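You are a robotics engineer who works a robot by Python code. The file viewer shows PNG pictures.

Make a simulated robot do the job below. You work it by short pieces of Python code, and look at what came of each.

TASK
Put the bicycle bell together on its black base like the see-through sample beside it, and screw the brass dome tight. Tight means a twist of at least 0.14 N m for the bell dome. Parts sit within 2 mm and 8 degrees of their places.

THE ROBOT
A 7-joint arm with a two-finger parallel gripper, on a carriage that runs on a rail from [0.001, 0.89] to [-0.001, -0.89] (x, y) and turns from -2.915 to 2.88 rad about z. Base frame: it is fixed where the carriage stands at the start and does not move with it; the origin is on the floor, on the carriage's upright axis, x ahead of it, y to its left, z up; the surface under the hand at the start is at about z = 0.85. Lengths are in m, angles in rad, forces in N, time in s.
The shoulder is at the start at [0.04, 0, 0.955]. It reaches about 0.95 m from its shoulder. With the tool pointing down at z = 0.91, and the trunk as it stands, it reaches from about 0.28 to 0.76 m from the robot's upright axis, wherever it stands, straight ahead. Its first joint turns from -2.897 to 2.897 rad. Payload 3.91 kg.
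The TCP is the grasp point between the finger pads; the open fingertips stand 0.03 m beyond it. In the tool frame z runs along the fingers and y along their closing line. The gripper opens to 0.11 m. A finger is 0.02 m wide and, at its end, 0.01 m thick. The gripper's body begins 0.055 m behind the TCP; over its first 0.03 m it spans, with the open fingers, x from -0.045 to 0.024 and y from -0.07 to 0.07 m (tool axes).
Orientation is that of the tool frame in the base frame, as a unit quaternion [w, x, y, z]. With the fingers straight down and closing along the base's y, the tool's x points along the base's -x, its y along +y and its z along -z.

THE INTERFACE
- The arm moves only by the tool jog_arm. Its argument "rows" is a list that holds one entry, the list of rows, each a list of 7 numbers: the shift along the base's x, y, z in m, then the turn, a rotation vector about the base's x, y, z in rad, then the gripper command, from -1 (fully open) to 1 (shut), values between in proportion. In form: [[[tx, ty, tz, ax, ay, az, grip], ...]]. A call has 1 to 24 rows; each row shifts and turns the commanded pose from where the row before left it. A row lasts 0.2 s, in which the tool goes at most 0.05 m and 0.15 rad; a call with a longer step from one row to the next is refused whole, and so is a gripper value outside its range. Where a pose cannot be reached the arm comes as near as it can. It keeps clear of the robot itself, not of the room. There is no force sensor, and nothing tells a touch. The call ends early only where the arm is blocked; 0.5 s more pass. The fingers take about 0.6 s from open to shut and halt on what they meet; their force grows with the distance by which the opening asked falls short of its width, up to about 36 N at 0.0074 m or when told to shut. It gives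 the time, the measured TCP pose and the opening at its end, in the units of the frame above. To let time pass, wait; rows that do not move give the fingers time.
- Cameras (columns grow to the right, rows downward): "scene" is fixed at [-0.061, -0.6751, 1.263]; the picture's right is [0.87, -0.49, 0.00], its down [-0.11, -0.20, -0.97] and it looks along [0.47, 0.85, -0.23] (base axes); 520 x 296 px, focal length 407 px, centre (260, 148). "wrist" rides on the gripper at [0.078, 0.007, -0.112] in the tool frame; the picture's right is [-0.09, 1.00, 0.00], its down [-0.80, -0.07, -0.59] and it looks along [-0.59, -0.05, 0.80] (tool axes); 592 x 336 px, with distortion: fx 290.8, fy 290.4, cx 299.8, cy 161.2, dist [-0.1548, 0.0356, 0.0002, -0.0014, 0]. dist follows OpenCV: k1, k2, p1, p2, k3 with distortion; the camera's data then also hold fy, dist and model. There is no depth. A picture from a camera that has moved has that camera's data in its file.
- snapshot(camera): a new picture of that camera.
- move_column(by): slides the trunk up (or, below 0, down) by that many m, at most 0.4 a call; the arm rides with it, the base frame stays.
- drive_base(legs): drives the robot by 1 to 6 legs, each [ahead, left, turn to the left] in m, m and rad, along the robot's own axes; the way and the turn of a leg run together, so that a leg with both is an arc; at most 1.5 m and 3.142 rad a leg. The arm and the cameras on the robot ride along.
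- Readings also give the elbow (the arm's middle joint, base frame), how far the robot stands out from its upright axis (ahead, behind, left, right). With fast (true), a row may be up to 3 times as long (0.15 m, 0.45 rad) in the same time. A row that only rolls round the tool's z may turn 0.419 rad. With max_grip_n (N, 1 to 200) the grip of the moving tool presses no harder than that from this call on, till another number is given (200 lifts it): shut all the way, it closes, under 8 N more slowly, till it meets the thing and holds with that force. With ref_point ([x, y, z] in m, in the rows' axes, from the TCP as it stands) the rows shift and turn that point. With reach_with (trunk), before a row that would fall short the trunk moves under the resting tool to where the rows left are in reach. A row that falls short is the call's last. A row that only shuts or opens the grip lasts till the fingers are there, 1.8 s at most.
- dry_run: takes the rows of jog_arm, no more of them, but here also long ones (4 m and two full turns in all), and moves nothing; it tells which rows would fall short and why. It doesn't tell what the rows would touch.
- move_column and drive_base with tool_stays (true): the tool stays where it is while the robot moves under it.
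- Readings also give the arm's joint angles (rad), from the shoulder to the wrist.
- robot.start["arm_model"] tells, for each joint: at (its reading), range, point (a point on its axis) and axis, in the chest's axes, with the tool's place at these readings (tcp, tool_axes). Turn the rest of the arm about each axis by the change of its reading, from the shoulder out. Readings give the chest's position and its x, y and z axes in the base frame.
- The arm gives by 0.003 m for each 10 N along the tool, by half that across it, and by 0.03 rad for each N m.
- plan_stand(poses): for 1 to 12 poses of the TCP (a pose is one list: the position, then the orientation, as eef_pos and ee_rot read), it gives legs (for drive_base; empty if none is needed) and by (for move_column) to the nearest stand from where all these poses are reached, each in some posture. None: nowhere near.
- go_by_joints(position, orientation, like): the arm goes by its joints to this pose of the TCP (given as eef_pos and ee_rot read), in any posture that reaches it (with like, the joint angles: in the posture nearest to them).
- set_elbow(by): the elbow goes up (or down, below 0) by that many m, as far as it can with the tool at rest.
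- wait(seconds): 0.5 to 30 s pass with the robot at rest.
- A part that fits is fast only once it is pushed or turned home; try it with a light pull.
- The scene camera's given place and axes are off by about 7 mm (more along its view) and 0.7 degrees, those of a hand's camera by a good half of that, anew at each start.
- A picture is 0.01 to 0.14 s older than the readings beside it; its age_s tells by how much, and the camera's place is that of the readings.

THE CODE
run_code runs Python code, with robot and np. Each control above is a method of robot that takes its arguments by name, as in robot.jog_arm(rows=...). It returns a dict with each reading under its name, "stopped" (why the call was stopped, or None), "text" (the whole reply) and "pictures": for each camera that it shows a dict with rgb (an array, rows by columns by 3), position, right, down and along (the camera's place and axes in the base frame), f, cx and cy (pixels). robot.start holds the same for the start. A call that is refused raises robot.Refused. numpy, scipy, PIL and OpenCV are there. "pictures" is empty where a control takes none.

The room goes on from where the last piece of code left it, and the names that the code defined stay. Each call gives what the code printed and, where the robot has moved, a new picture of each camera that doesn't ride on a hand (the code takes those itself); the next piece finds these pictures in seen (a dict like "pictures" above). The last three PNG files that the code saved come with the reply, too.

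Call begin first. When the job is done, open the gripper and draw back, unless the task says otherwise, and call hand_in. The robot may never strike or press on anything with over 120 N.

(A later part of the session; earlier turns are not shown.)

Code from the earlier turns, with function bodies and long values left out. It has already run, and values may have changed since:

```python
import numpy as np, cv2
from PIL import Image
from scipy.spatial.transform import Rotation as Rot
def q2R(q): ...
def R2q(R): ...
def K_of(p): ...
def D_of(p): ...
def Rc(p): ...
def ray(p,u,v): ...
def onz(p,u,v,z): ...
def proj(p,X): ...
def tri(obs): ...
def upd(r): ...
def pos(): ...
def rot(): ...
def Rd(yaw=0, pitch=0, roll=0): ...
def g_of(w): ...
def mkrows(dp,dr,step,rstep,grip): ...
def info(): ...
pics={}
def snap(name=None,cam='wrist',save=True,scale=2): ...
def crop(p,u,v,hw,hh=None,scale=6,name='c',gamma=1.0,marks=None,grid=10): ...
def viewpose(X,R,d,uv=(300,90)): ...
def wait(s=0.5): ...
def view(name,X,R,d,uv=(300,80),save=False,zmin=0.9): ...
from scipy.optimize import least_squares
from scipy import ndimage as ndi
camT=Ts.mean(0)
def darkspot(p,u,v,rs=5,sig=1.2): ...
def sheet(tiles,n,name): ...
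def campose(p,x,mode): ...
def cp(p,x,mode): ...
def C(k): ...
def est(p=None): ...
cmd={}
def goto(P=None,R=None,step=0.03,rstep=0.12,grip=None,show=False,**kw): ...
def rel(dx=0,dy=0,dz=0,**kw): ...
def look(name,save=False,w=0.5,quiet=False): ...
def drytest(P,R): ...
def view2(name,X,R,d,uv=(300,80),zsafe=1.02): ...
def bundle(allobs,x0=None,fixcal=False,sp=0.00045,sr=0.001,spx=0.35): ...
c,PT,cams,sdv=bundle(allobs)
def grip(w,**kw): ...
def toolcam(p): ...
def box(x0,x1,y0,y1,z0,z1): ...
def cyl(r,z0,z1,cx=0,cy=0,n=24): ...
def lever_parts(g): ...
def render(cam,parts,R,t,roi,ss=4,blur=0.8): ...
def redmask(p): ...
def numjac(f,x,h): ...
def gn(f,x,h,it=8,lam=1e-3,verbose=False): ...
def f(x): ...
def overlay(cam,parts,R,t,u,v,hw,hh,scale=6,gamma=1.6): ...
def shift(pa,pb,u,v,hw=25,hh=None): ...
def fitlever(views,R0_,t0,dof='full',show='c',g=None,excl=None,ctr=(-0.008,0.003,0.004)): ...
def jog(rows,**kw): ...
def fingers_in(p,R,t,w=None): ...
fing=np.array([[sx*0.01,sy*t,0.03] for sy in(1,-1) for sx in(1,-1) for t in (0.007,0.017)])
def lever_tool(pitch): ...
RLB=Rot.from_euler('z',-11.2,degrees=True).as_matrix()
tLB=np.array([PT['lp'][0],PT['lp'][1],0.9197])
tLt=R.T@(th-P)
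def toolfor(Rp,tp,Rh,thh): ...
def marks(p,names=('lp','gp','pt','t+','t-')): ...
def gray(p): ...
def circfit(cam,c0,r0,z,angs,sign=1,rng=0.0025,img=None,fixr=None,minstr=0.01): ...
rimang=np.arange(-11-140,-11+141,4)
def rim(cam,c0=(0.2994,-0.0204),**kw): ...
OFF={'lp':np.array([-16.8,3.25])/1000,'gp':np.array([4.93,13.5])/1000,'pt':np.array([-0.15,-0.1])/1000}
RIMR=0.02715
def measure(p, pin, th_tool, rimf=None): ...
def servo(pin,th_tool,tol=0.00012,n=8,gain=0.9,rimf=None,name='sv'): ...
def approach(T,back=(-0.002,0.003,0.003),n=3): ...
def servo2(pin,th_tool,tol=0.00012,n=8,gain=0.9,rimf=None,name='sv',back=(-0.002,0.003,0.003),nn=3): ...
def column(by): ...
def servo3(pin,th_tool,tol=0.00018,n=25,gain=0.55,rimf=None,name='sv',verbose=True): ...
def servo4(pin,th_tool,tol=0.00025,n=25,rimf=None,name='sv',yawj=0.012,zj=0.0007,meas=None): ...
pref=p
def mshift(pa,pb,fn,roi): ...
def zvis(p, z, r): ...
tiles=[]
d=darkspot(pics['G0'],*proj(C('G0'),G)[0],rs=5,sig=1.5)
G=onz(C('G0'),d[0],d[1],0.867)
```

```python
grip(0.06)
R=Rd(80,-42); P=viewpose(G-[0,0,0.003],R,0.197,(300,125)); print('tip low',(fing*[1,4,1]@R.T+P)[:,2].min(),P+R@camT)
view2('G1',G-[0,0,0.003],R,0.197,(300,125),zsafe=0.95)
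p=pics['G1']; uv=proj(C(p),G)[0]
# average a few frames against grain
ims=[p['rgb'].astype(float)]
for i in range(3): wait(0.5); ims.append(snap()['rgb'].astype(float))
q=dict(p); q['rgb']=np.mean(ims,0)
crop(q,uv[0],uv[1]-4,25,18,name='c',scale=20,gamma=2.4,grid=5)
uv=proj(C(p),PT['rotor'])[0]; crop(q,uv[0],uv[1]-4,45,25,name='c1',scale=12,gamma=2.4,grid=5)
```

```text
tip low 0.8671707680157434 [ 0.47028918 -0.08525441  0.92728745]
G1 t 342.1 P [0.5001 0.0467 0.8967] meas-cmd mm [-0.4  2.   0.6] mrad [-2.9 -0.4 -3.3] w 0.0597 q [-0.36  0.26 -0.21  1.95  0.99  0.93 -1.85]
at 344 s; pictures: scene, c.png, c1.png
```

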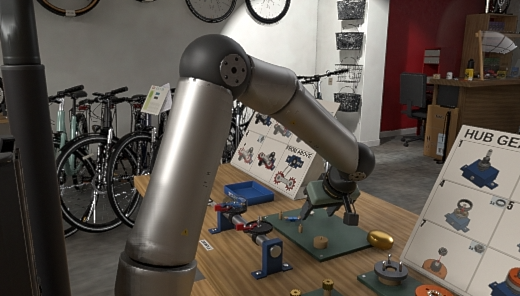

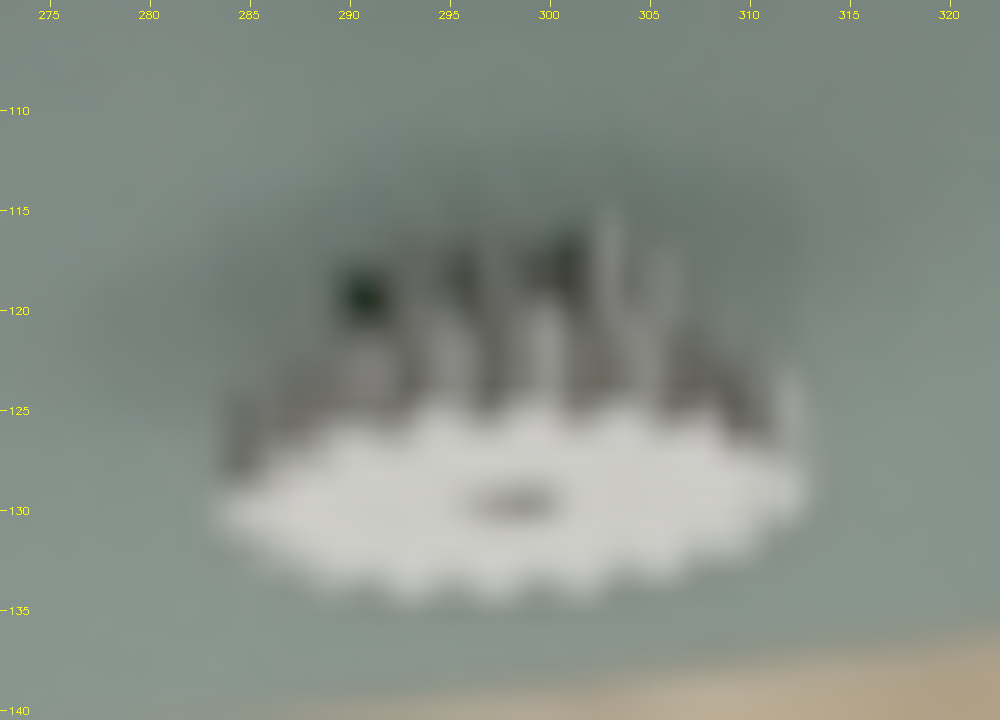

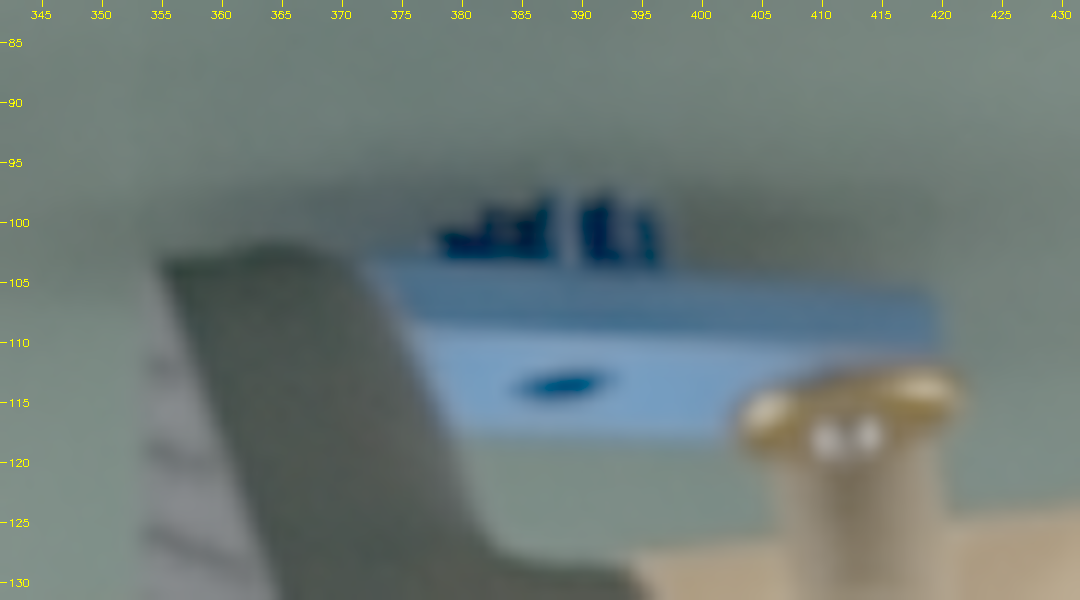

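```python
def topview(cam,c,z,half=0.015,res=0.00005,img=None):
    n=int(2*half/res); xs=c[0]+(np.arange(n)-n/2+0.5)*res; ys=c[1]-(np.arange(n)-n/2+0.5)*res
    XX,YY=np.meshgrid(xs,ys); uv=proj(cam,np.c_[XX.ravel(),YY.ravel(),np.full(XX.size,z)]).astype(np.float32)
    return cv2.remap(cam['rgb'] if img is None else img,uv[:,0].reshape(n,n),uv[:,1].reshape(n,n),cv2.INTER_CUBIC)
def polar(cam,c,z,rs,angs,img):
    A,Rr=np.meshgrid(np.radians(angs),rs); X=np.c_[c[0]+(Rr*np.cos(A)).ravel(),c[1]+(Rr*np.sin(A)).ravel(),np.full(A.size,z)]
    uv=proj(cam,X); return ndi.map_coordinates(img,[uv[:,1],uv[:,0]],order=3,mode='nearest').reshape(A.shape)
def gam(im,g): return (255*(np.clip(im,0,255)/255.)**(1/g)).astype(np.uint8)
cam=C('W1'); hc=onz(cam,294.9,85.45,0.924); gpv=rim(cam)[0]+OFF['gp']
print('gear pin from hole',np.linalg.norm(gpv-hc[:2]),np.degrees(np.arctan2(*(gpv-hc[:2])[::-1])))
rch=cam['rgb'][...,0].astype(float)
angs=np.arange(8,44,1.0); pr=polar(cam,hc,0.924,[0.017,0.018,0.019,0.020,0.021],angs,rch)
print(angs.astype(int)); print(np.round(pr).astype(int))
t=gam(topview(cam,hc+[0.012,0.005,0],0.924,0.018,0.00004),1.8); Image.fromarray(t).save('c.png')
for yaw in (80,110,-100,-130,170,150):
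    R=Rd(yaw,-55); P=viewpose(G-[0,0,0.004],R,0.125,(300,35)); print(yaw,np.round(P,3),'cam',np.round(P+R@camT,3),'tip low %.4f'%(fing*[1,4,1]@R.T+P)[:,2].min())
```

```text
gear pin from hole 0.02417579474525365 25.21285541555959
[ 8  9 10 11 12 13 14 15 16 17 18 19 20 21 22 23 24 25 26 27 28 29 30 31
 32 33 34 35 36 37 38 39 40 41 42 43]
[[10 13 21 32 46 58 66 70 73 75 77 77 76 76 76 76 75 74 74 72 72 73 72 72
  73 72 71 69 66 60 49 38 27 19 15 14]
 [10 12 17 27 41 54 64 71 74 72 67 60 55 56 61 66 70 70 68 63 56 51 52 57
  62 66 67 66 63 56 44 32 23 18 15 13]
 [ 9 10 12 17 28 40 52 61 63 56 44 31 22 24 34 45 55 59 55 46 34 24 21 28
  40 52 59 58 51 40 29 22 17 16 16 15]
 [10 10 10 11 14 19 25 30 30 25 19 15 11 10 13 17 23 27 26 19 13 10  9 12
  17 23 28 28 26 22 18 16 15 14 15 16]
 [12 12 11 11 11 10 10 11 11 11 10 10 10  9  8  7  7  7  7  7  8  8  9 10
  10 10 11 12 13 14 14 15 15 16 16 16]]
80 [0.519 0.117 0.911] cam [ 0.489 -0.016  0.911] tip low 0.8855
110 [0.508 0.119 0.911] cam [ 0.548 -0.012  0.911] tip low 0.8855
-100 [0.502 0.076 0.911] cam [0.533 0.21  0.911] tip low 0.8855
-130 [0.493 0.083 0.911] cam [0.587 0.184 0.911] tip low 0.8855
170 [0.49  0.105 0.911] cam [0.624 0.075 0.911] tip low 0.8855
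150 [0.495 0.112 0.911] cam [0.61  0.037 0.911] tip low 0.8855
at 344 s; pictures: c.png
```

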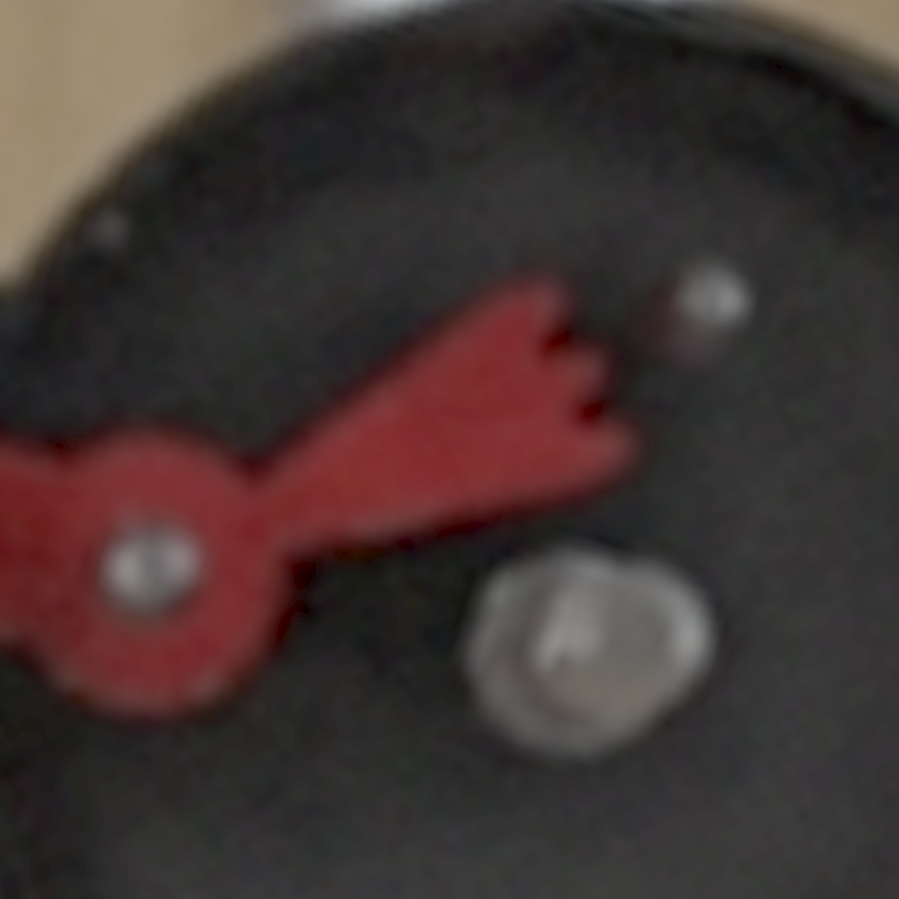

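```python
def lookavg(name,n=3):
    p=look(name); ims=[p['rgb'].astype(float)]
    for i in range(n-1): wait(0.5); ims.append(snap()['rgb'].astype(float))
    p['rgb']=np.mean(ims,0).astype(np.float32); return p
tiles=[]
for yaw in (90,50):
    R=Rd(yaw,-55); P=viewpose(G-[0,0,0.004],R,0.13,(300,38))
    rel(dz=0.03); print(drytest(P+[0,0,0.03],R))
    goto(P+[0,0,0.03],R); goto(P,step=0.01); p=lookavg('G%d'%yaw)
    uv=proj(C(p),G)[0]; tiles.append(crop(p,uv[0],uv[1]-6,32,22,name=None,scale=16,gamma=2.2,grid=5))
sheet(tiles,1,'c')
```

```text
every row is in reach
G90 t 347.2 P [0.5138 0.1164 0.9113] meas-cmd mm [-1.8  3.1 -0.5] mrad [ 0.1  4.7 -3.6] w 0.0597 q [-0.35  0.39 -0.14  1.83  1.21  1.09 -2.04]
every row is in reach
G50 t 352.0 P [0.5238 0.109  0.9125] meas-cmd mm [-1.3  2.6  0.8] mrad [ 3.1  6.2 -0.8] w 0.0597 q [-0.46  0.2  -0.1   2.1   1.7   0.42 -1.99]
at 353 s; pictures: scene, c.png
```

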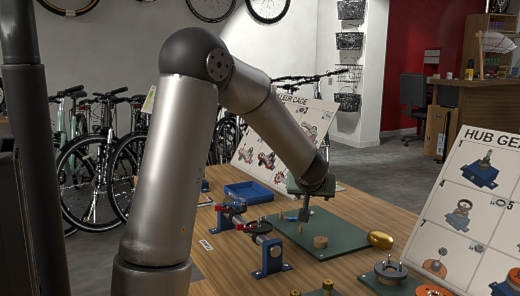

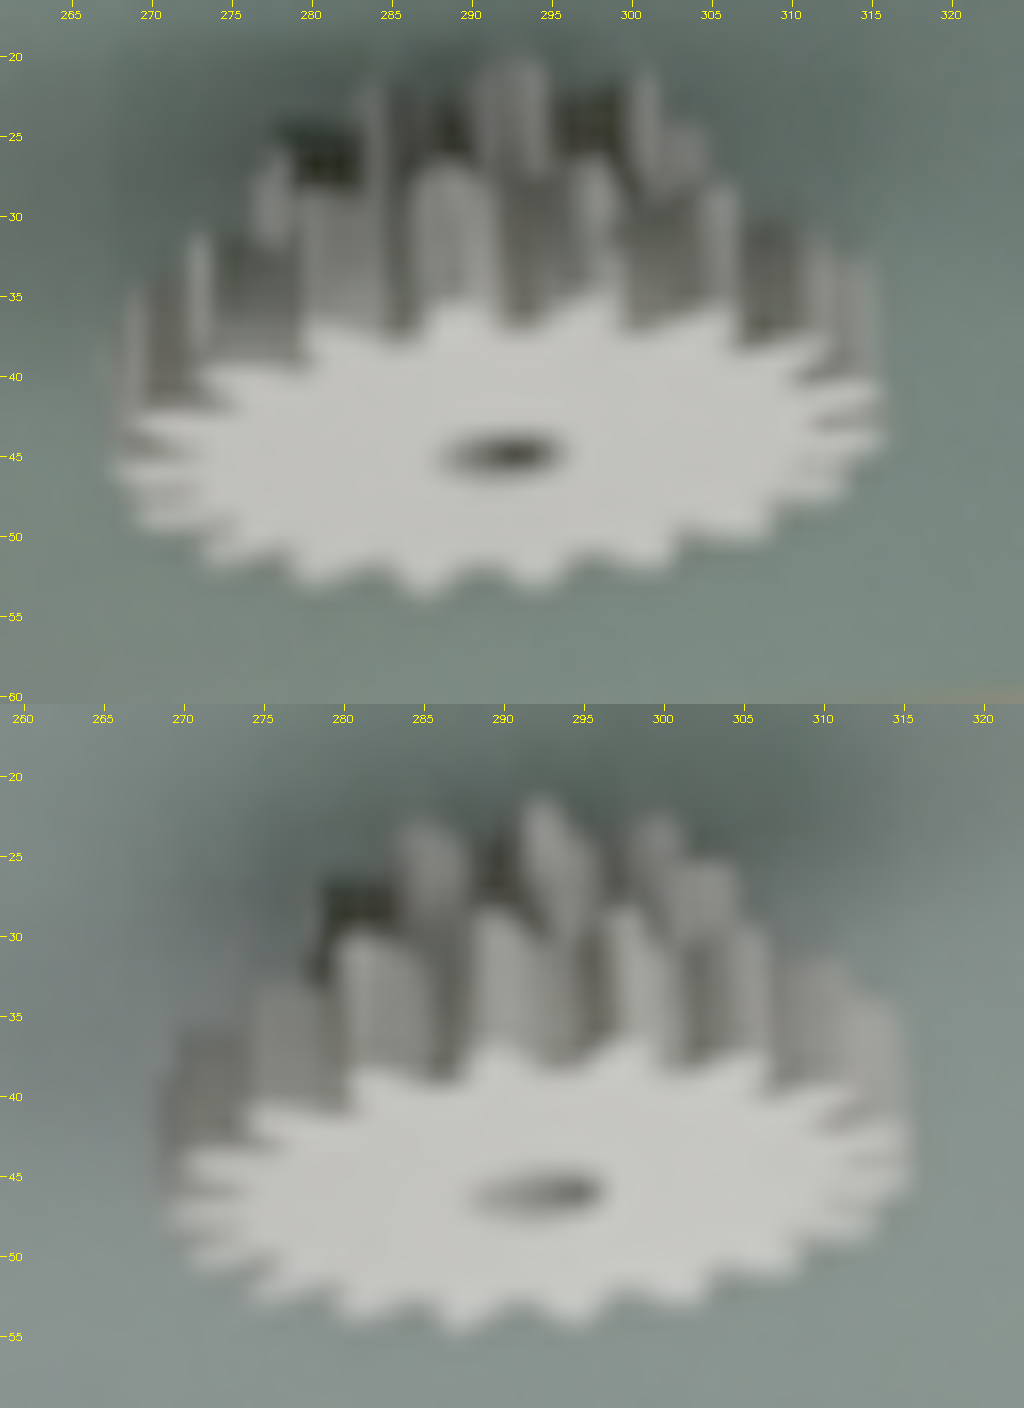

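```python
def tipang(cam,c,u,v,r):
    o,d=ray(cam,u,v); o2=o[:2]-c[:2]; d2=d[:2]
    a=d2@d2;b=2*o2@d2;cc=o2@o2-r*r; disc=b*b-4*a*cc
    t=(-b-np.sqrt(max(disc,0)))/(2*a); X=o+t*d
    return round(np.degrees(np.arctan2(X[1]-c[1],X[0]-c[0]))%360,1),round(X[2]*1000,1)
def teeth(cam,c,z,r,n,img=None,angs=np.arange(0,360,1.0)):
    pr=polar(cam,c,z,r,angs,gray(cam) if img is None else img).mean(0); pr=pr-pr.mean()
    F=(pr*np.exp(1j*n*np.radians(angs))).mean()
    return np.degrees(np.angle(F))/n%(360/n),abs(F)
print('big teeth phase',teeth(C('G0'),G,0.867,[0.0088,0.0092],20))
for k,hole,tips,big in [('G90',(291.8,44.9),[(277.7,25.5),(283.6,21.5),(292.8,19.8),(300.9,20.6),(304,24)],[(280.2,36.5),(288.7,35.2),(297.9,34.6),(305.7,35.5)]),
                    ('G50',(292.2,46.1),[(284.7,22.7),(292.2,21.2),(299.6,22.2),(304,25.4)],[(281.2,38.2),(289.4,36.7),(297.9,36.3),(305.4,37.2)])]:
    cam=C(k); c=onz(cam,*hole,0.867); print(k,c)
    for r in (0.005,0.0054,0.0058): print(r,[tipang(cam,c,u,v,r) for u,v in tips])
    print('big',[tipang(cam,c,u,v,0.0099) for u,v in big])
```

```text
big teeth phase (np.float64(10.197158656446367), np.float64(0.005487086472565344))
G90 [0.51156781 0.09647361 0.867     ]
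0.005 [(np.float64(354.6), np.float64(858.3)), (np.float64(297.1), np.float64(858.7)), (np.float64(253.6), np.float64(858.6)), (np.float64(205.3), np.float64(858.0)), (np.float64(179.9), np.float64(858.6))]
0.0054 [(np.float64(336.2), np.float64(859.1)), (np.float64(294.6), np.float64(859.0)), (np.float64(254.7), np.float64(858.8)), (np.float64(213.0), np.float64(858.4)), (np.float64(179.9), np.float64(858.6))]
0.0058 [(np.float64(326.7), np.float64(859.6)), (np.float64(292.4), np.float64(859.2)), (np.float64(255.6), np.float64(859.0)), (np.float64(218.5), np.float64(858.7)), (np.float64(193.3), np.float64(859.2))]
big [(np.float64(291.5), np.float64(866.8)), (np.float64(272.1), np.float64(866.9)), (np.float64(252.0), np.float64(866.8)), (np.float64(233.2), np.float64(866.8))]
G50 [0.51227779 0.09858594 0.867     ]
0.005 [(np.float64(254.7), np.float64(858.4)), (np.float64(217.9), np.float64(858.2)), (np.float64(176.9), np.float64(858.1)), (np.float64(140.1), np.float64(858.3))]
0.0054 [(np.float64(252.4), np.float64(858.6)), (np.float64(218.7), np.float64(858.4)), (np.float64(182.1), np.float64(858.4)), (np.float64(140.1), np.float64(858.3))]
0.0058 [(np.float64(250.5), np.float64(858.8)), (np.float64(219.3), np.float64(858.6)), (np.float64(186.2), np.float64(858.6)), (np.float64(150.5), np.float64(858.8))]
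big [(np.float64(251.5), np.float64(866.9)), (np.float64(231.9), np.float64(866.9)), (np.float64(212.6), np.float64(866.8)), (np.float64(193.8), np.float64(866.9))]
at 353 s; pictures: none, as the robot has not moved
```

```python
rel(dz=0.04)
cam=C('G0')
for r in np.arange(0.0085,0.0112,0.0004): print('%.1f'%(r*1000),np.round(teeth(cam,G,0.8675,[r],20),3),np.round(polar(cam,G,0.8675,[r],np.arange(360),gray(cam)).mean(),3))
for k,angs in [('s0',np.arange(-50,94,1.0)),('s170',np.arange(-50,130,1.0)),('s-90',np.arange(-50,130,1.0))]:
    cam=cams[k]; c=PT['sg']
    print(k,[np.round(teeth(cam,c,0.9283,[r],20,angs=angs),3) for r in (0.009,0.0095,0.010)])
Image.fromarray(np.hstack([gam(topview(cams['s0'],PT['sg'],0.9283,0.014,0.00005),1.5),gam(topview(C('G0'),G,0.8675,0.014,0.00005),1.5)])).save('c.png')
```

```text
8.5 [8.693e+00 3.000e-03] 0.335
8.9 [9.72e+00 5.00e-03] 0.299
9.3 [1.0126e+01 6.0000e-03] 0.257
9.7 [1.0317e+01 6.0000e-03] 0.204
10.1 [1.0355e+01 4.0000e-03] 0.158
10.5 [1.0317e+01 2.0000e-03] 0.139
10.9 [13.562  0.   ] 0.139
s0 [array([4.873, 0.027]), array([4.907, 0.022]), array([3.782, 0.01 ])]
s170 [array([1.3091e+01, 5.0000e-03]), array([1.3722e+01, 5.0000e-03]), array([1.6661e+01, 4.0000e-03])]
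s-90 [array([2.925, 0.004]), array([1.058, 0.002]), array([1.1954e+01, 4.0000e-03])]
at 354 s; pictures: scene, c.png
```

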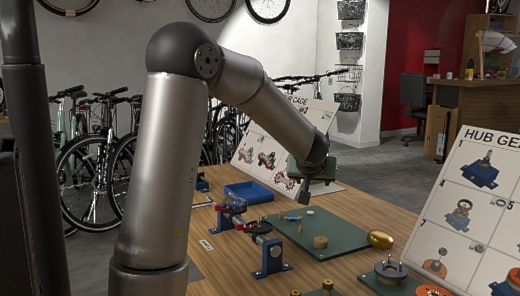

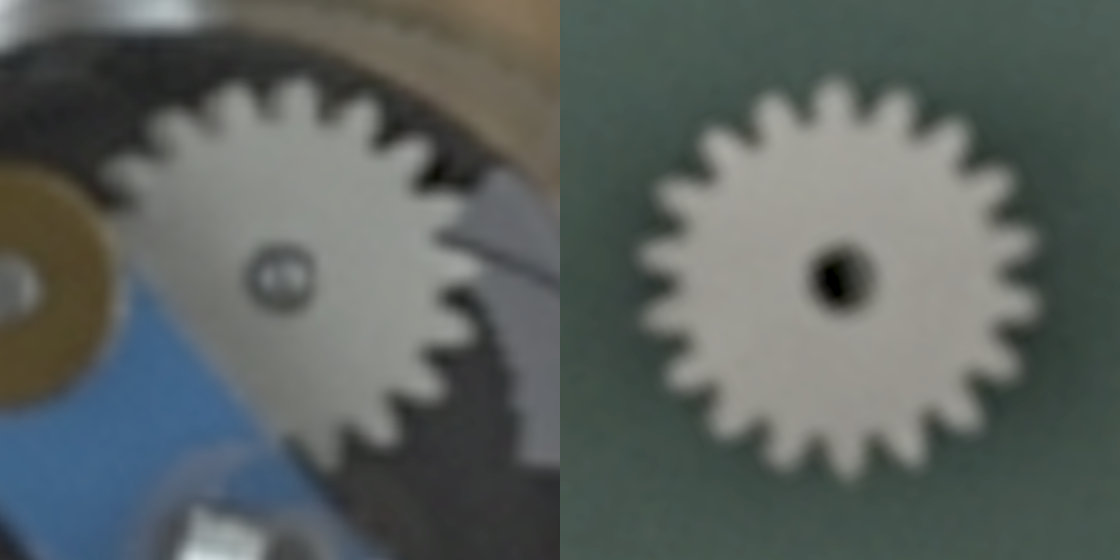

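```python
print('phase',teeth(C('G0'),G,0.8675,[0.009,0.0094],18),'sample',teeth(cams['s0'],PT['sg'],0.9283,[0.009,0.0094],18,angs=np.arange(-50,110,1.0)))
GH=0.0084
def gear_tool(yaw,pitch=20):
    # TCP relative to the gear's bottom centre: tip edge passes the axis 5.2 mm up, 5 mm from the low corner
    R=Rd(yaw,pitch); return np.array([0,0,0.0052])-R@np.array([-0.005,0,0.03]),R
dP,RG=gear_tool(-48.5); PG=np.array([G[0],G[1],0.86])+dP; print(PG,PG+RG@camT)
goto([0.51,0.08,0.97],Rd(20)); grip(0.03)
goto(PG+[0,0,0.05],RG); goto(PG+[0,0,0.012],step=0.01); p=look('G2')
d=darkspot(p,*proj(C(p),G)[0],rs=6,sig=1.5); G2=onz(C(p),d[0],d[1],0.8677); print(d,G2,teeth(C(p),G2,0.8677,[0.009,0.0094],18))
P,R=est(p); print('gear rel TCP, vs plan',np.round((G2-[0,0,0.0077]-P+dP)*1000,1))
crop(p,297,120,50,40,name='c',scale=8,gamma=1.4)
```

```text
phase (np.float64(12.035842918459734), np.float64(0.07429185636449674)) sample (np.float64(3.789359228377032), np.float64(0.08312534618479461))
[0.51455491 0.09267029 0.89510088] [0.49664701 0.12367506 1.02740134]
G2 t 361.5 P [0.5131 0.0944 0.907 ] meas-cmd mm [-1.4  1.7 -0.1] mrad [-1.4  2.  -3. ] w 0.0298 q [-0.76  0.55 -0.56  1.44  0.59  1.43  0.96]
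(np.float64(299.027776464198), np.float64(131.1651273786308), np.float64(-112.03884902942049)) [0.51064922 0.09656961 0.8677    ] (np.float64(12.075330180368752), np.float64(0.05079778878550734))
gear rel TCP, vs plan [  1.2  -2.  -11.9]
at 361 s; pictures: scene, c.png
```

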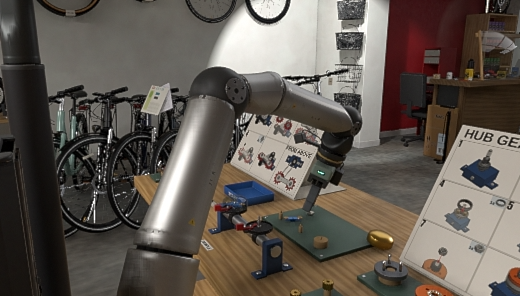

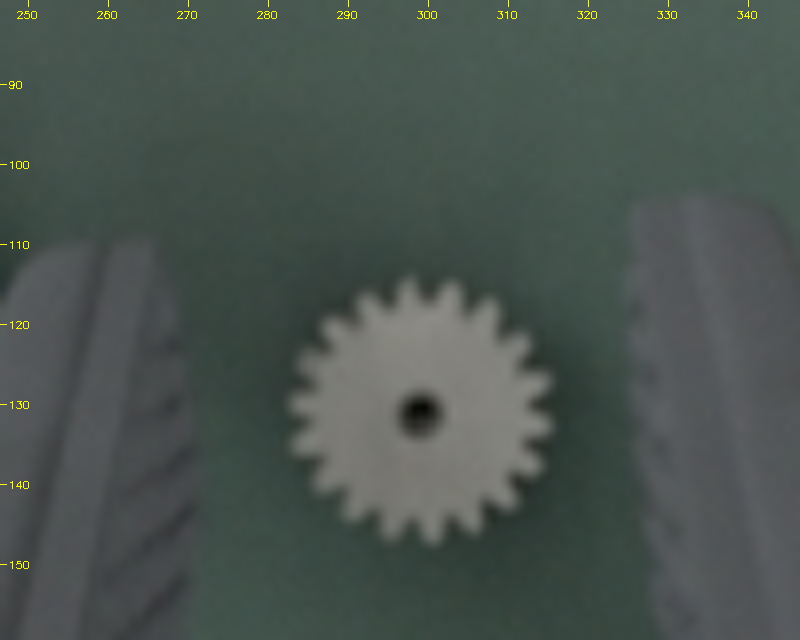

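```python
rel(0.0012,-0.002,-0.006,step=0.004); rel(dz=-0.006,step=0.003); p=look('G3')
def gearpos(p,z=0.8677):
    d=darkspot(p,*proj(C(p),[G2[0],G2[1],z])[0],rs=6,sig=1.5); return onz(C(p),d[0],d[1],z),d
g3,d=gearpos(p); P,R=est(p); e=g3-[0,0,0.0077]-P+dP; print('vs plan',np.round(e*1000,1),'in tool',np.round(R.T@e*1000,1))
fingers_in(p,np.eye(3),np.array([g3[0],g3[1],0.86]),w=0.02)
crop(p,297,125,50,40,name='c',scale=8,gamma=1.4)
```

```text
G3 t 363.5 P [0.5148 0.0932 0.8945] meas-cmd mm [-0.9  2.6 -0.6] mrad [-1.   0.8 -4.3] w 0.0298 q [-0.75  0.56 -0.55  1.46  0.6   1.41  0.94]
vs plan [-0.6 -0.1  0.6] in tool [ 0.5 -0.6 -0.4]
corners in part frame mm
 [[ -1.2  17.3   9.8]
 [ 11.2   3.2   2.9]
 [-16.2   4.1   9.8]
 [ -3.8 -10.    2.9]] z [0.8698 0.8629 0.8698 0.8629]
at 364 s; pictures: scene, c.png
```

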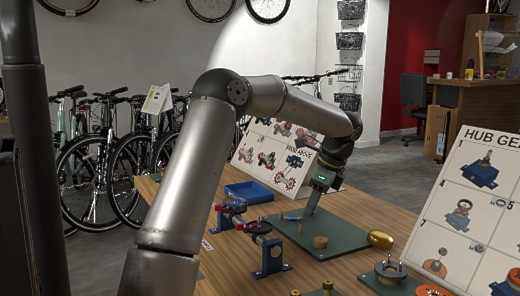

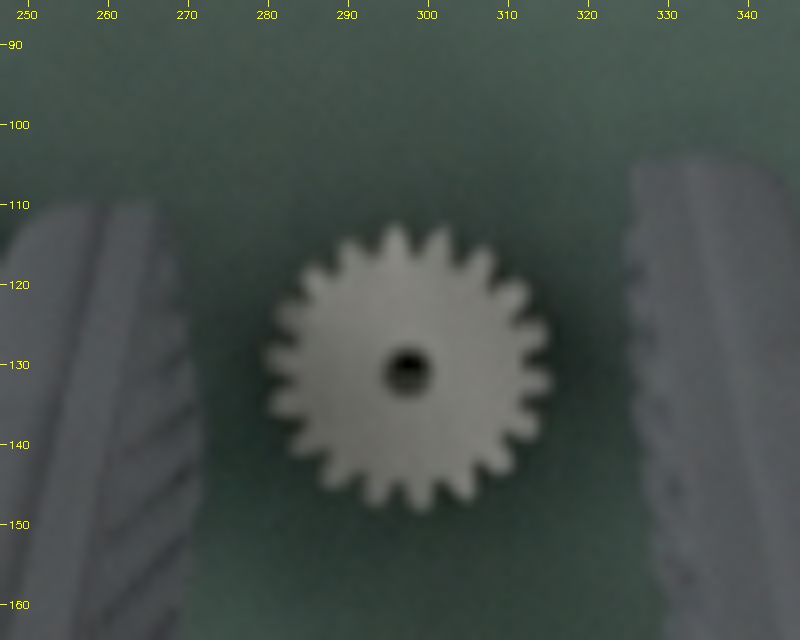

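```python
grip(0.024); grip(0.0,max_grip_n=18); p=look('G4'); g4,d=gearpos(p); print(d,g4,teeth(C(p),g4,0.8677,[0.009,0.0094],18))
column(0.012); p=look('G5')
print(darkspot(p,d[0],d[1],rs=4,sig=1.5),shift(pics['G4'],p,d[0],d[1],12))
sheet([crop(pics[k],297,128,35,30,name=None,scale=10,gamma=1.6) for k in ['G4','G5']],2,'c')
```

```text
G4 t 365.4 P [0.5149 0.0932 0.8946] meas-cmd mm [-0.9  2.6 -0.5] mrad [-1.1  0.7 -4.3] w 0.0185 q [-0.75  0.56 -0.55  1.46  0.6   1.41  0.94]
(np.float64(298.5471244036391), np.float64(130.27943008887993), np.float64(-63.83987653676681)) [0.5108617  0.09779066 0.8677    ] (np.float64(11.567569246740955), np.float64(0.030708360958698253))
G5 t 366.8 P [0.5154 0.0944 0.907 ] meas-cmd mm [-0.4  3.8 -0.1] mrad [-0.8  0.6 -4.8] w 0.0185 q [-0.76  0.56 -0.56  1.46  0.61  1.42  0.94]
(np.float64(298.1720190012996), np.float64(131.9036155409786), np.float64(-29.630315034849275)) [-0.03  0.62  0.95]
at 367 s; pictures: scene, c.png
```

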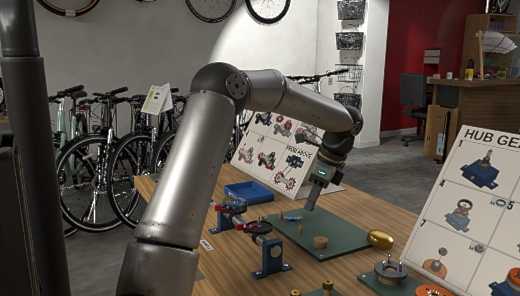

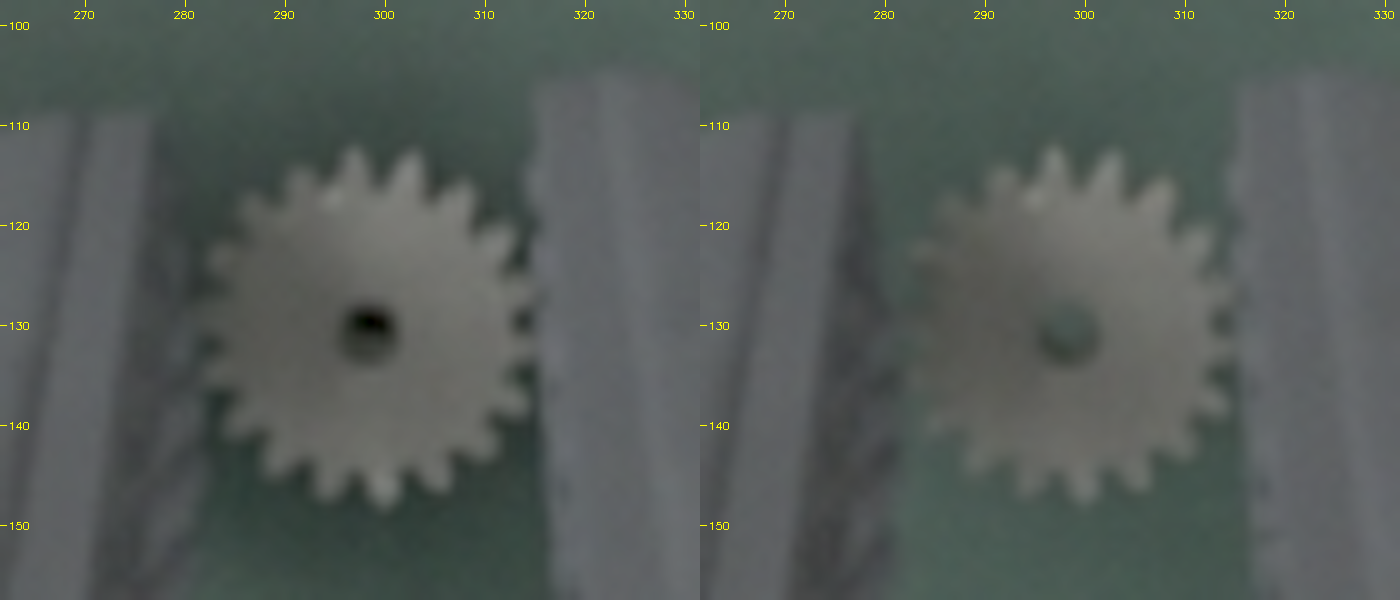

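```python
p=pics['G4']; cam=C(p); P,R=est(p)
hc=circfit(cam,onz(cam,298.5,130.9,0.8675),0.0016,0.8675,np.arange(0,360,12),sign=1,rng=0.0008); print(hc,proj(cam,[*hc[0],0.8675]))
tg=np.array([298.5,130.9]); gtop=onz(cam,*tg,0.8675)
RGh=R.T@Rot.from_euler('z',111.8,degrees=True).as_matrix(); tGh=R.T@(gtop-[0,0,GH]-P); print(tGh)
RGB=Rot.from_euler('z',43.8,degrees=True).as_matrix(); BC=np.array([0.2999,-0.0205]); tGB=np.r_[BC+OFF['gp'],0.9197]
PB,RB=toolfor(RGB,tGB,RGh,tGh); print(PB,RB[:,2])
rel(dz=0.05); goto([0.44,0.04,1.02]); print(drytest(PB+[0,0,0.06],RB))
goto(PB+[0,0,0.06],RB); goto(PB+[0,0,0.03],step=0.01); p=look('G6')
crop(p,297,135,60,55,name='c',scale=8,gamma=2.0,marks=marks(p))
```

```text
(array([0.51112965, 0.09729032]), np.float64(0.0016712417224106397), np.float64(0.03502069901997967), 30) [[298.4111671  131.21076069]]
[-6.79533938e-03 -2.87354802e-05  3.53521779e-02]
[ 0.30233238 -0.01211854  0.95524598] [ 0.15275305  0.30569961 -0.93979479]
every row is in reach
G6 t 372.7 P [ 0.3016 -0.0086  0.984 ] meas-cmd mm [-0.8  3.5 -1.3] mrad [ 2.5 -1.8 -0.1] w 0.0185 q [-0.84 -0.4  -0.32  2.27  0.08  0.96  2.52]
at 373 s; pictures: scene, c.png
```

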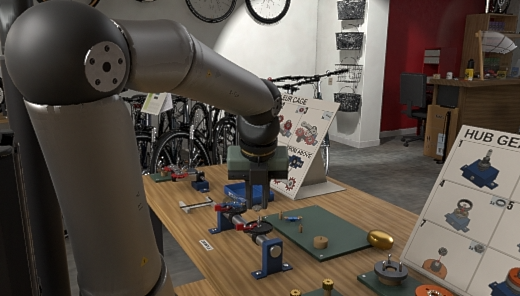

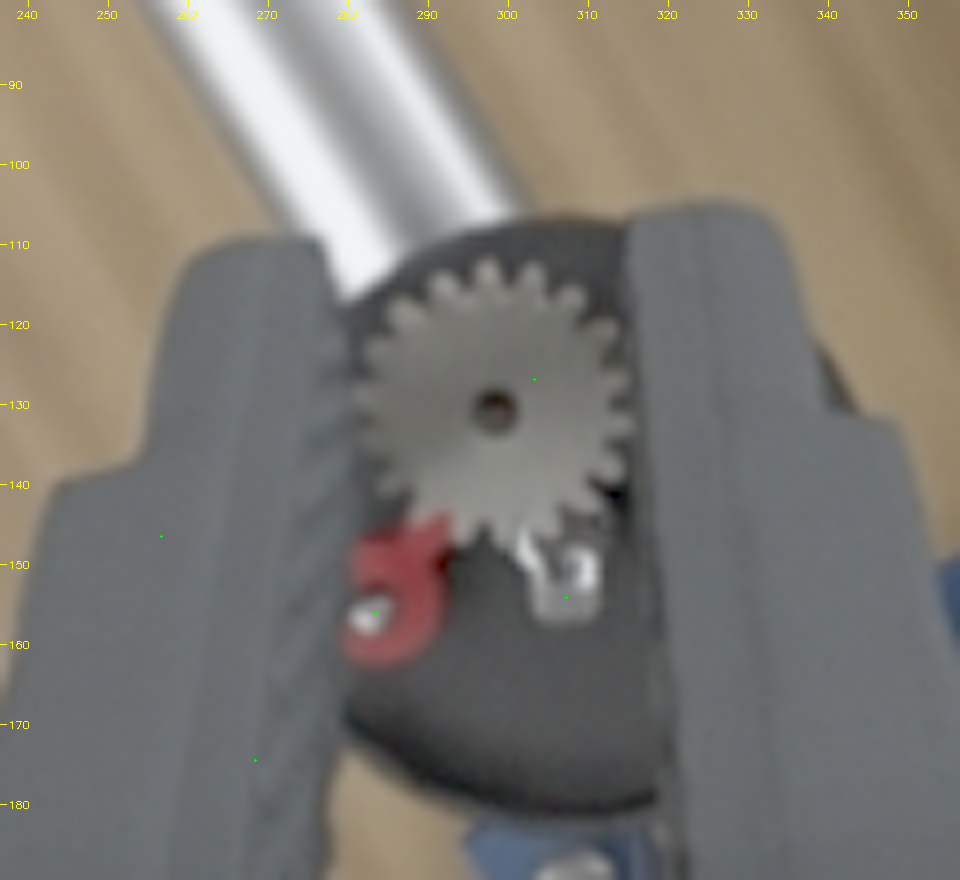

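```python
def rimpts(cam,c,angs,r,z0,z1,rngm=0.0012,minstr=0.03):
    g=ndi.gaussian_filter(gray(cam),0.5); out=[]
    for a in np.radians(angs):
        n=np.array([np.cos(a),np.sin(a)]); near=n@(cam['position'][:2]-c[:2]-r*n)>0; z=z0 if near else z1
        rr=np.linspace(r-rngm,r+rngm,41); uv=proj(cam,np.c_[c[0]+rr*n[0],c[1]+rr*n[1],np.full(41,z)])
        if uv[:,1].min()<1: continue
        prof=ndi.map_coordinates(g,[uv[:,1],uv[:,0]],order=3,mode='nearest'); d=np.gradient(prof); i=d.argmax()
        if i in(0,40) or prof[min(40,i+10)]-prof[max(0,i-10)]<minstr: continue
        off=0.5*(d[i-1]-d[i+1])/(d[i-1]-2*d[i]+d[i+1]); e=uv[i]+off*(uv[i+1]-uv[i-1])/2
        o,dd_=ray(cam,*e); out.append((a,near,o,dd_))
    return out
def rimres(pts,c,r,z0,z1,dz=0):
    O=np.array([q[2] for q in pts]);D=np.array([q[3] for q in pts]);Z=np.array([z0 if q[1] else z1 for q in pts])+dz
    X=O+D*((Z-O[:,2])/D[:,2])[:,None]
    return (np.linalg.norm(X[:,:2]-c[:2],axis=1)-r)*1000
x=np.array([0.2995,-0.0204,0.027,0.9167,0.9235])
for it in range(3):
    allp={k:rimpts(cams[k],x[:2],np.arange(-11-140,-11+141,3),x[2],x[3],x[4],0.0016 if it==0 else 0.0012) for k in ['B0','B-45','B90','B135','B170','B-90']}
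    s=least_squares(lambda x:np.concatenate([rimres(v,x[:2],x[2],x[3],x[4]) for v in allp.values()]),x,loss='cauchy',f_scale=0.15,x_scale=0.001); x=s.x
    print(np.round(x*1000,2),np.median(np.abs(s.fun)))
for k,v in allp.items(): print(k,len(v),np.round(np.percentile(rimres(v,x[:2],*x[2:]),[10,50,90]),2))
RIM=x.copy()
for n in ('lp','gp','pt','col'): print(n,np.round((PT[n][:2]-x[:2])*1000,2))
def rim2(cam,angs,c0=(0.2999,-0.0205),fitz=True):
    y=np.array([c0[0],c0[1],0])
    for it in range(3):
        pts=rimpts(cam,y[:2],angs,RIM[2],RIM[3]+y[2],RIM[4]+y[2],0.002 if it==0 else 0.0012)
        s=least_squares(lambda y:np.r_[rimres(pts,y[:2],RIM[2],RIM[3],RIM[4],y[2]),y[2]*1000*(0.1 if fitz else 100)],y,loss='cauchy',f_scale=0.12,x_scale=0.001); y=s.x
    return y,pts,s.fun[:-1]
cam=C('V3'); y,pts,rs=rim2(cam,rimang); print(y,'lp',(onz(cam,309.3,81.3,0.928+y[2])[:2]-y[:2])*1000,'gp',(circfit(cam,PT['gp']+[0.0013,0,0],0.0012,0.9289+y[2],np.arange(0,360,15),sign=-1,rng=0.001)[0]-y[:2])*1000)
prof={}
for k in ('V1','V2','V3','W2'):
    y,pts,rs=rim2(C(k),np.arange(-150,130,3))
    for q,r_ in zip(pts,rs): prof.setdefault(int(round(np.degrees(q[0]))),[]).append(r_)
print({a:round(float(np.mean(v)),2) for a,v in sorted(prof.items())})
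```

```text
[299.62 -20.44  26.95 918.16 924.42] 0.15300792887643425
[299.61 -20.45  26.95 918.19 924.43] 0.12272781728274625
[299.61 -20.45  26.95 918.2  924.43] 0.12321415485276946
B0 90 [-0.18 -0.04  0.06]
B-45 83 [-0.1   0.06  0.2 ]
B90 88 [-0.21 -0.03  0.16]
B135 77 [-0.31  0.2   0.5 ]
B170 77 [-0.09  0.22  0.41]
B-90 64 [-0.32 -0.1   0.1 ]
lp [-16.72   3.48]
gp [ 5.01 13.75]
pt [-0.1   0.08]
col [-0.26  0.07]
[ 0.30089045 -0.02001895 -0.00033808] lp [-16.86290118   3.42822552] gp [ 5.12616184 13.47020342]
{-150: -0.04, -147: -0.04, -144: -0.03, -141: 0.01, -138: -0.01, -135: 0.03, -132: 0.01, -129: 0.05, -126: 0.1, -123: 0.07, -120: 0.08, -117: 0.1, -114: 0.09, -111: -0.02, -108: -0.07, -105: -0.14, -102: -0.08, -99: -0.03, -96: -0.02, -93: 0.08, -90: 0.01, -87: -0.0, -84: -0.08, -81: -0.13, -78: -0.1, -75: 0.04, -72: 0.03, -69: 0.03, -66: -0.01, -63: -0.02, -60: 0.0, -57: 0.02, -54: 0.01, -51: -0.01, -48: -0.0, -45: -0.02, -42: -0.04, -39: -0.06, -36: -0.07, -33: -0.05, -30: 0.01, -27: -0.03, -24: -0.02, -21: 0.05, -18: 0.04, -15: 0.04, -12: 0.01, -9: 0.03, -6: 0.0, -3: 0.03, 0: 0.01, 3: -0.02, 6: 0.02, 9: 0.01, 12: 0.03, 15: 0.03, 18: 0.02, 21: -0.03, 24: 0.05, 27: 0.0, 30: -0.06, 33: 0.01, 36: 0.01, 39: 0.05, 42: 0.03, 45: 0.04, 48: 0.05, 51: 0.06, 54: 0.02, 57: 0.02, 60: 0.07, 63: 0.04, 66: -0.08, 69: -0.05, 72: 0.01, 75: -0.06, 78: -0.13, 81: -0.12, 84: -0.08, 87: -0.05, 90: -0.02, 93: 0.06, 96: 0.02, 99: -0.04, 102: -0.06, 105: -0.06, 108: -0.13, 111: -0.02, 114: 0.03, 117: 0.06, 120: 0.07, 123: 0.05, 126: 0.02, 129: 0.01}
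at 373 s; pictures: none, as the robot has not moved
```

```python
OFF={'lp':np.array([-16.8,3.45])/1000,'gp':np.array([5.07,13.6])/1000,'pt':np.array([-0.12,0.05])/1000}
def handmask(p,extra=(),dil=2):
    w=p['w']; m=np.zeros(p['rgb'].shape[:2],np.uint8); tc=toolcam(p); parts=[]
    for s_ in (1,-1):
        parts.append(box(-0.0103,0.0103,s_*(w/2),s_*(w/2+0.0103),0.0,0.0302)); parts.append(box(-0.0103,0.0103,s_*(w/2),s_*(w/2+0.0155),-0.04,0.008))
    for P in list(parts)+list(extra):
        cv2.fillConvexPoly(m,cv2.convexHull(np.round(proj(tc,P)*16).astype(np.int32)),1,8,4)
    m[196:]=1
    return cv2.dilate(m,np.ones((2*dil+1,2*dil+1),np.uint8))
def visangs(cam,mask,c,angs):
    a=np.radians(angs); ok=np.ones(len(a),bool)
    for dr in(-0.001,0.001):
        uv=np.round(proj(cam,np.c_[c[0]+(0.027+dr)*np.cos(a),c[1]+(0.027+dr)*np.sin(a),np.full(len(a),0.922)])).astype(int)
        ok&=(uv[:,1]>1)&(mask[np.clip(uv[:,1],0,335),np.clip(uv[:,0],0,591)]==0)
    return angs[ok]
HELD={'parts':[cyl(0.0102,0.0045,GH)@RGh.T+tGh]}
def measure2(p,pin,th_tool,rimf=None,dbg=False):
    cam=C(p); P,R=est(p); mask=handmask(p,HELD['parts'])
    angs=visangs(cam,mask,BC,np.arange(-160,139,2.0))
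    y,pts,rs=rim2(cam,angs)
    X=P+R@th_tool
    if dbg:
        print('n',len(pts),'med res',np.median(np.abs(rs)),'y',np.round(y*1000,2))
        mk=[proj(cam,q[2]+q[3]*0.1)[0] for q in pts]+[proj(cam,[*(y[:2]+OFF[n]),PT[n][2]+y[2]])[0] for n in OFF]+[proj(cam,X+R@(R.T@np.array([0,0,dbg])))[0]]
        uv=proj(cam,[*BC,0.925])[0]; crop(p,uv[0],uv[1],58,55,name='c',scale=9,gamma=2.0,marks=mk)
    return y[:2]+OFF[pin]-X[:2],X[2]-y[2],RIMR,np.median(np.abs(rs))
e,z,_,m=measure2(pics['G6'],'gp',tGh); print(e,z)
rel(e[0],e[1],0,step=0.003); p=look('G7'); e,z,_,m=measure2(p,'gp',tGh); print(e,z)
column(-0.016); p=look('G7'); e,z,_,m=measure2(p,'gp',tGh,dbg=GH); print(e,z)
```

```text
[-0.00224955 -0.00326153] 0.9552996920376744
G7 t 373.8 P [ 0.3005 -0.0108  0.985 ] meas-cmd mm [ 0.5  4.5 -0.2] mrad [ 2.6 -2.7  0.2] w 0.0185 q [-0.83 -0.4  -0.32  2.27  0.08  0.96  2.52]
[ 0.00186668 -0.00098123] 0.9493458202226228
G7 t 375.1 P [ 0.3003 -0.0112  0.9683] meas-cmd mm [ 0.2  4.2 -0.9] mrad [ 1.  -1.9 -1.4] w 0.0185 q [-0.84 -0.4  -0.32  2.28  0.08  0.96  2.52]
n 32 med res 0.06825288952816422 y [299.53 -20.59  -0.75]
[ 0.00174908 -0.00092519] 0.9335636548262785
at 375 s; pictures: scene, c.png
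```

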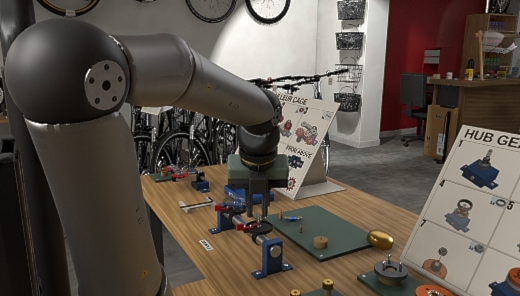

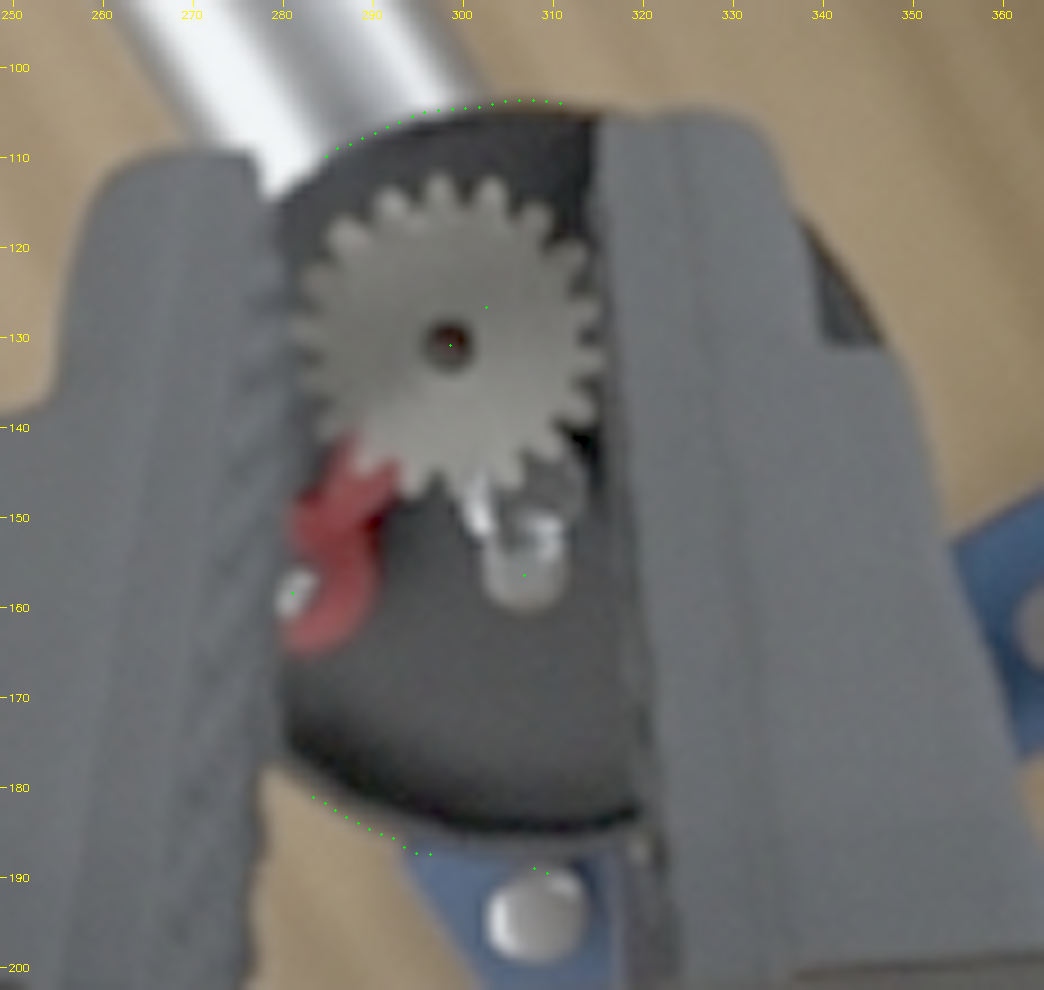

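```python
def measure3(p,pin,th_tool,rimf=None,dbg=False):
    cam=C(p); P,R=est(p); mask=handmask(p,HELD['parts'],dil=1)
    angs=visangs(cam,mask,BC,np.r_[np.arange(-160,-118,1.5),np.arange(-100,139,1.5)])
    pc=circfit(cam,BC,0.0025,0.9437,np.arange(243-85,243+86,10),sign=-1,rng=0.0015,fixr=0.0025)
    y,pts,rs=rim2(cam,angs,c0=pc[0])
    pc=circfit(cam,y[:2],0.0025,0.9437+y[2],np.arange(243-85,243+86,10),sign=-1,rng=0.001,fixr=0.0025)
    dpost=pc[0]-y[:2]-OFF['pt']
    lat=np.array([-np.sin(np.radians(63.3)),np.cos(np.radians(63.3))])
    c=y[:2]+0.6*lat*(lat@dpost)
    X=P+R@th_tool
    if dbg:
        print('n',len(pts),'med res %.3f'%np.median(np.abs(rs)),'y',np.round(y*1000,2),'post-rim lat %.2f along %.2f'%(lat@dpost*1000,np.array([lat[1],-lat[0]])@dpost*1000))
        mk=[proj(cam,q[2]+q[3]*0.1)[0] for q in pts]+[proj(cam,[*(c+OFF[n]),PT[n][2]+y[2]])[0] for n in OFF]+[proj(cam,X+np.array([0,0,dbg]))[0]]
        uv=proj(cam,[*BC,0.925])[0]; crop(p,uv[0],uv[1],58,55,name='c',scale=9,gamma=2.0,marks=mk)
    return c+OFF[pin]-X[:2],X[2]-y[2],RIMR,np.median(np.abs(rs))
print(measure3(p,'gp',tGh,dbg=GH))
print('phase now',teeth(C(p),(est(p)[0]+est(p)[1]@tGh),(est(p)[0]+est(p)[1]@tGh)[2]+GH,[0.009,0.0094],18,angs=np.r_[np.arange(3,123,1.0)]))
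rel(0.0017,-0.0009,-0.001)
p,e=servo4('gp',tGh,tol=0.0002,n=25,meas=measure3,yawj=0.008)
print(measure3(p,'gp',tGh,dbg=GH))
```

```text
n 46 med res 0.050 y [299.58 -20.59  -0.68] post-rim lat -0.07 along 0.32
(array([ 0.00183008, -0.00095047]), np.float64(0.9334933507523174), 0.02715, np.float64(0.05034906713147387))
phase now (np.float64(2.2470735078215194), np.float64(0.04103544037718303))
(-0.27,-0.12) (-0.18,-0.11) (-0.24,-0.13) (0.46,0.87) (0.78,-0.59) (0.18,-0.28) (0.13,-0.29) (0.37,-0.18) (-0.19,0.04)
err mm [-0.19  0.04] z 0.9335 rim r 27.15 cmd [302.08 -16.74 968.89]
n 39 med res 0.075 y [299.02 -20.13  -1.38] post-rim lat -0.58 along 0.36
(array([-1.86910696e-04,  3.78753056e-05]), np.float64(0.9334986646682375), 0.02715, np.float64(0.07492466838734599))
at 384 s; pictures: scene, c.png
```

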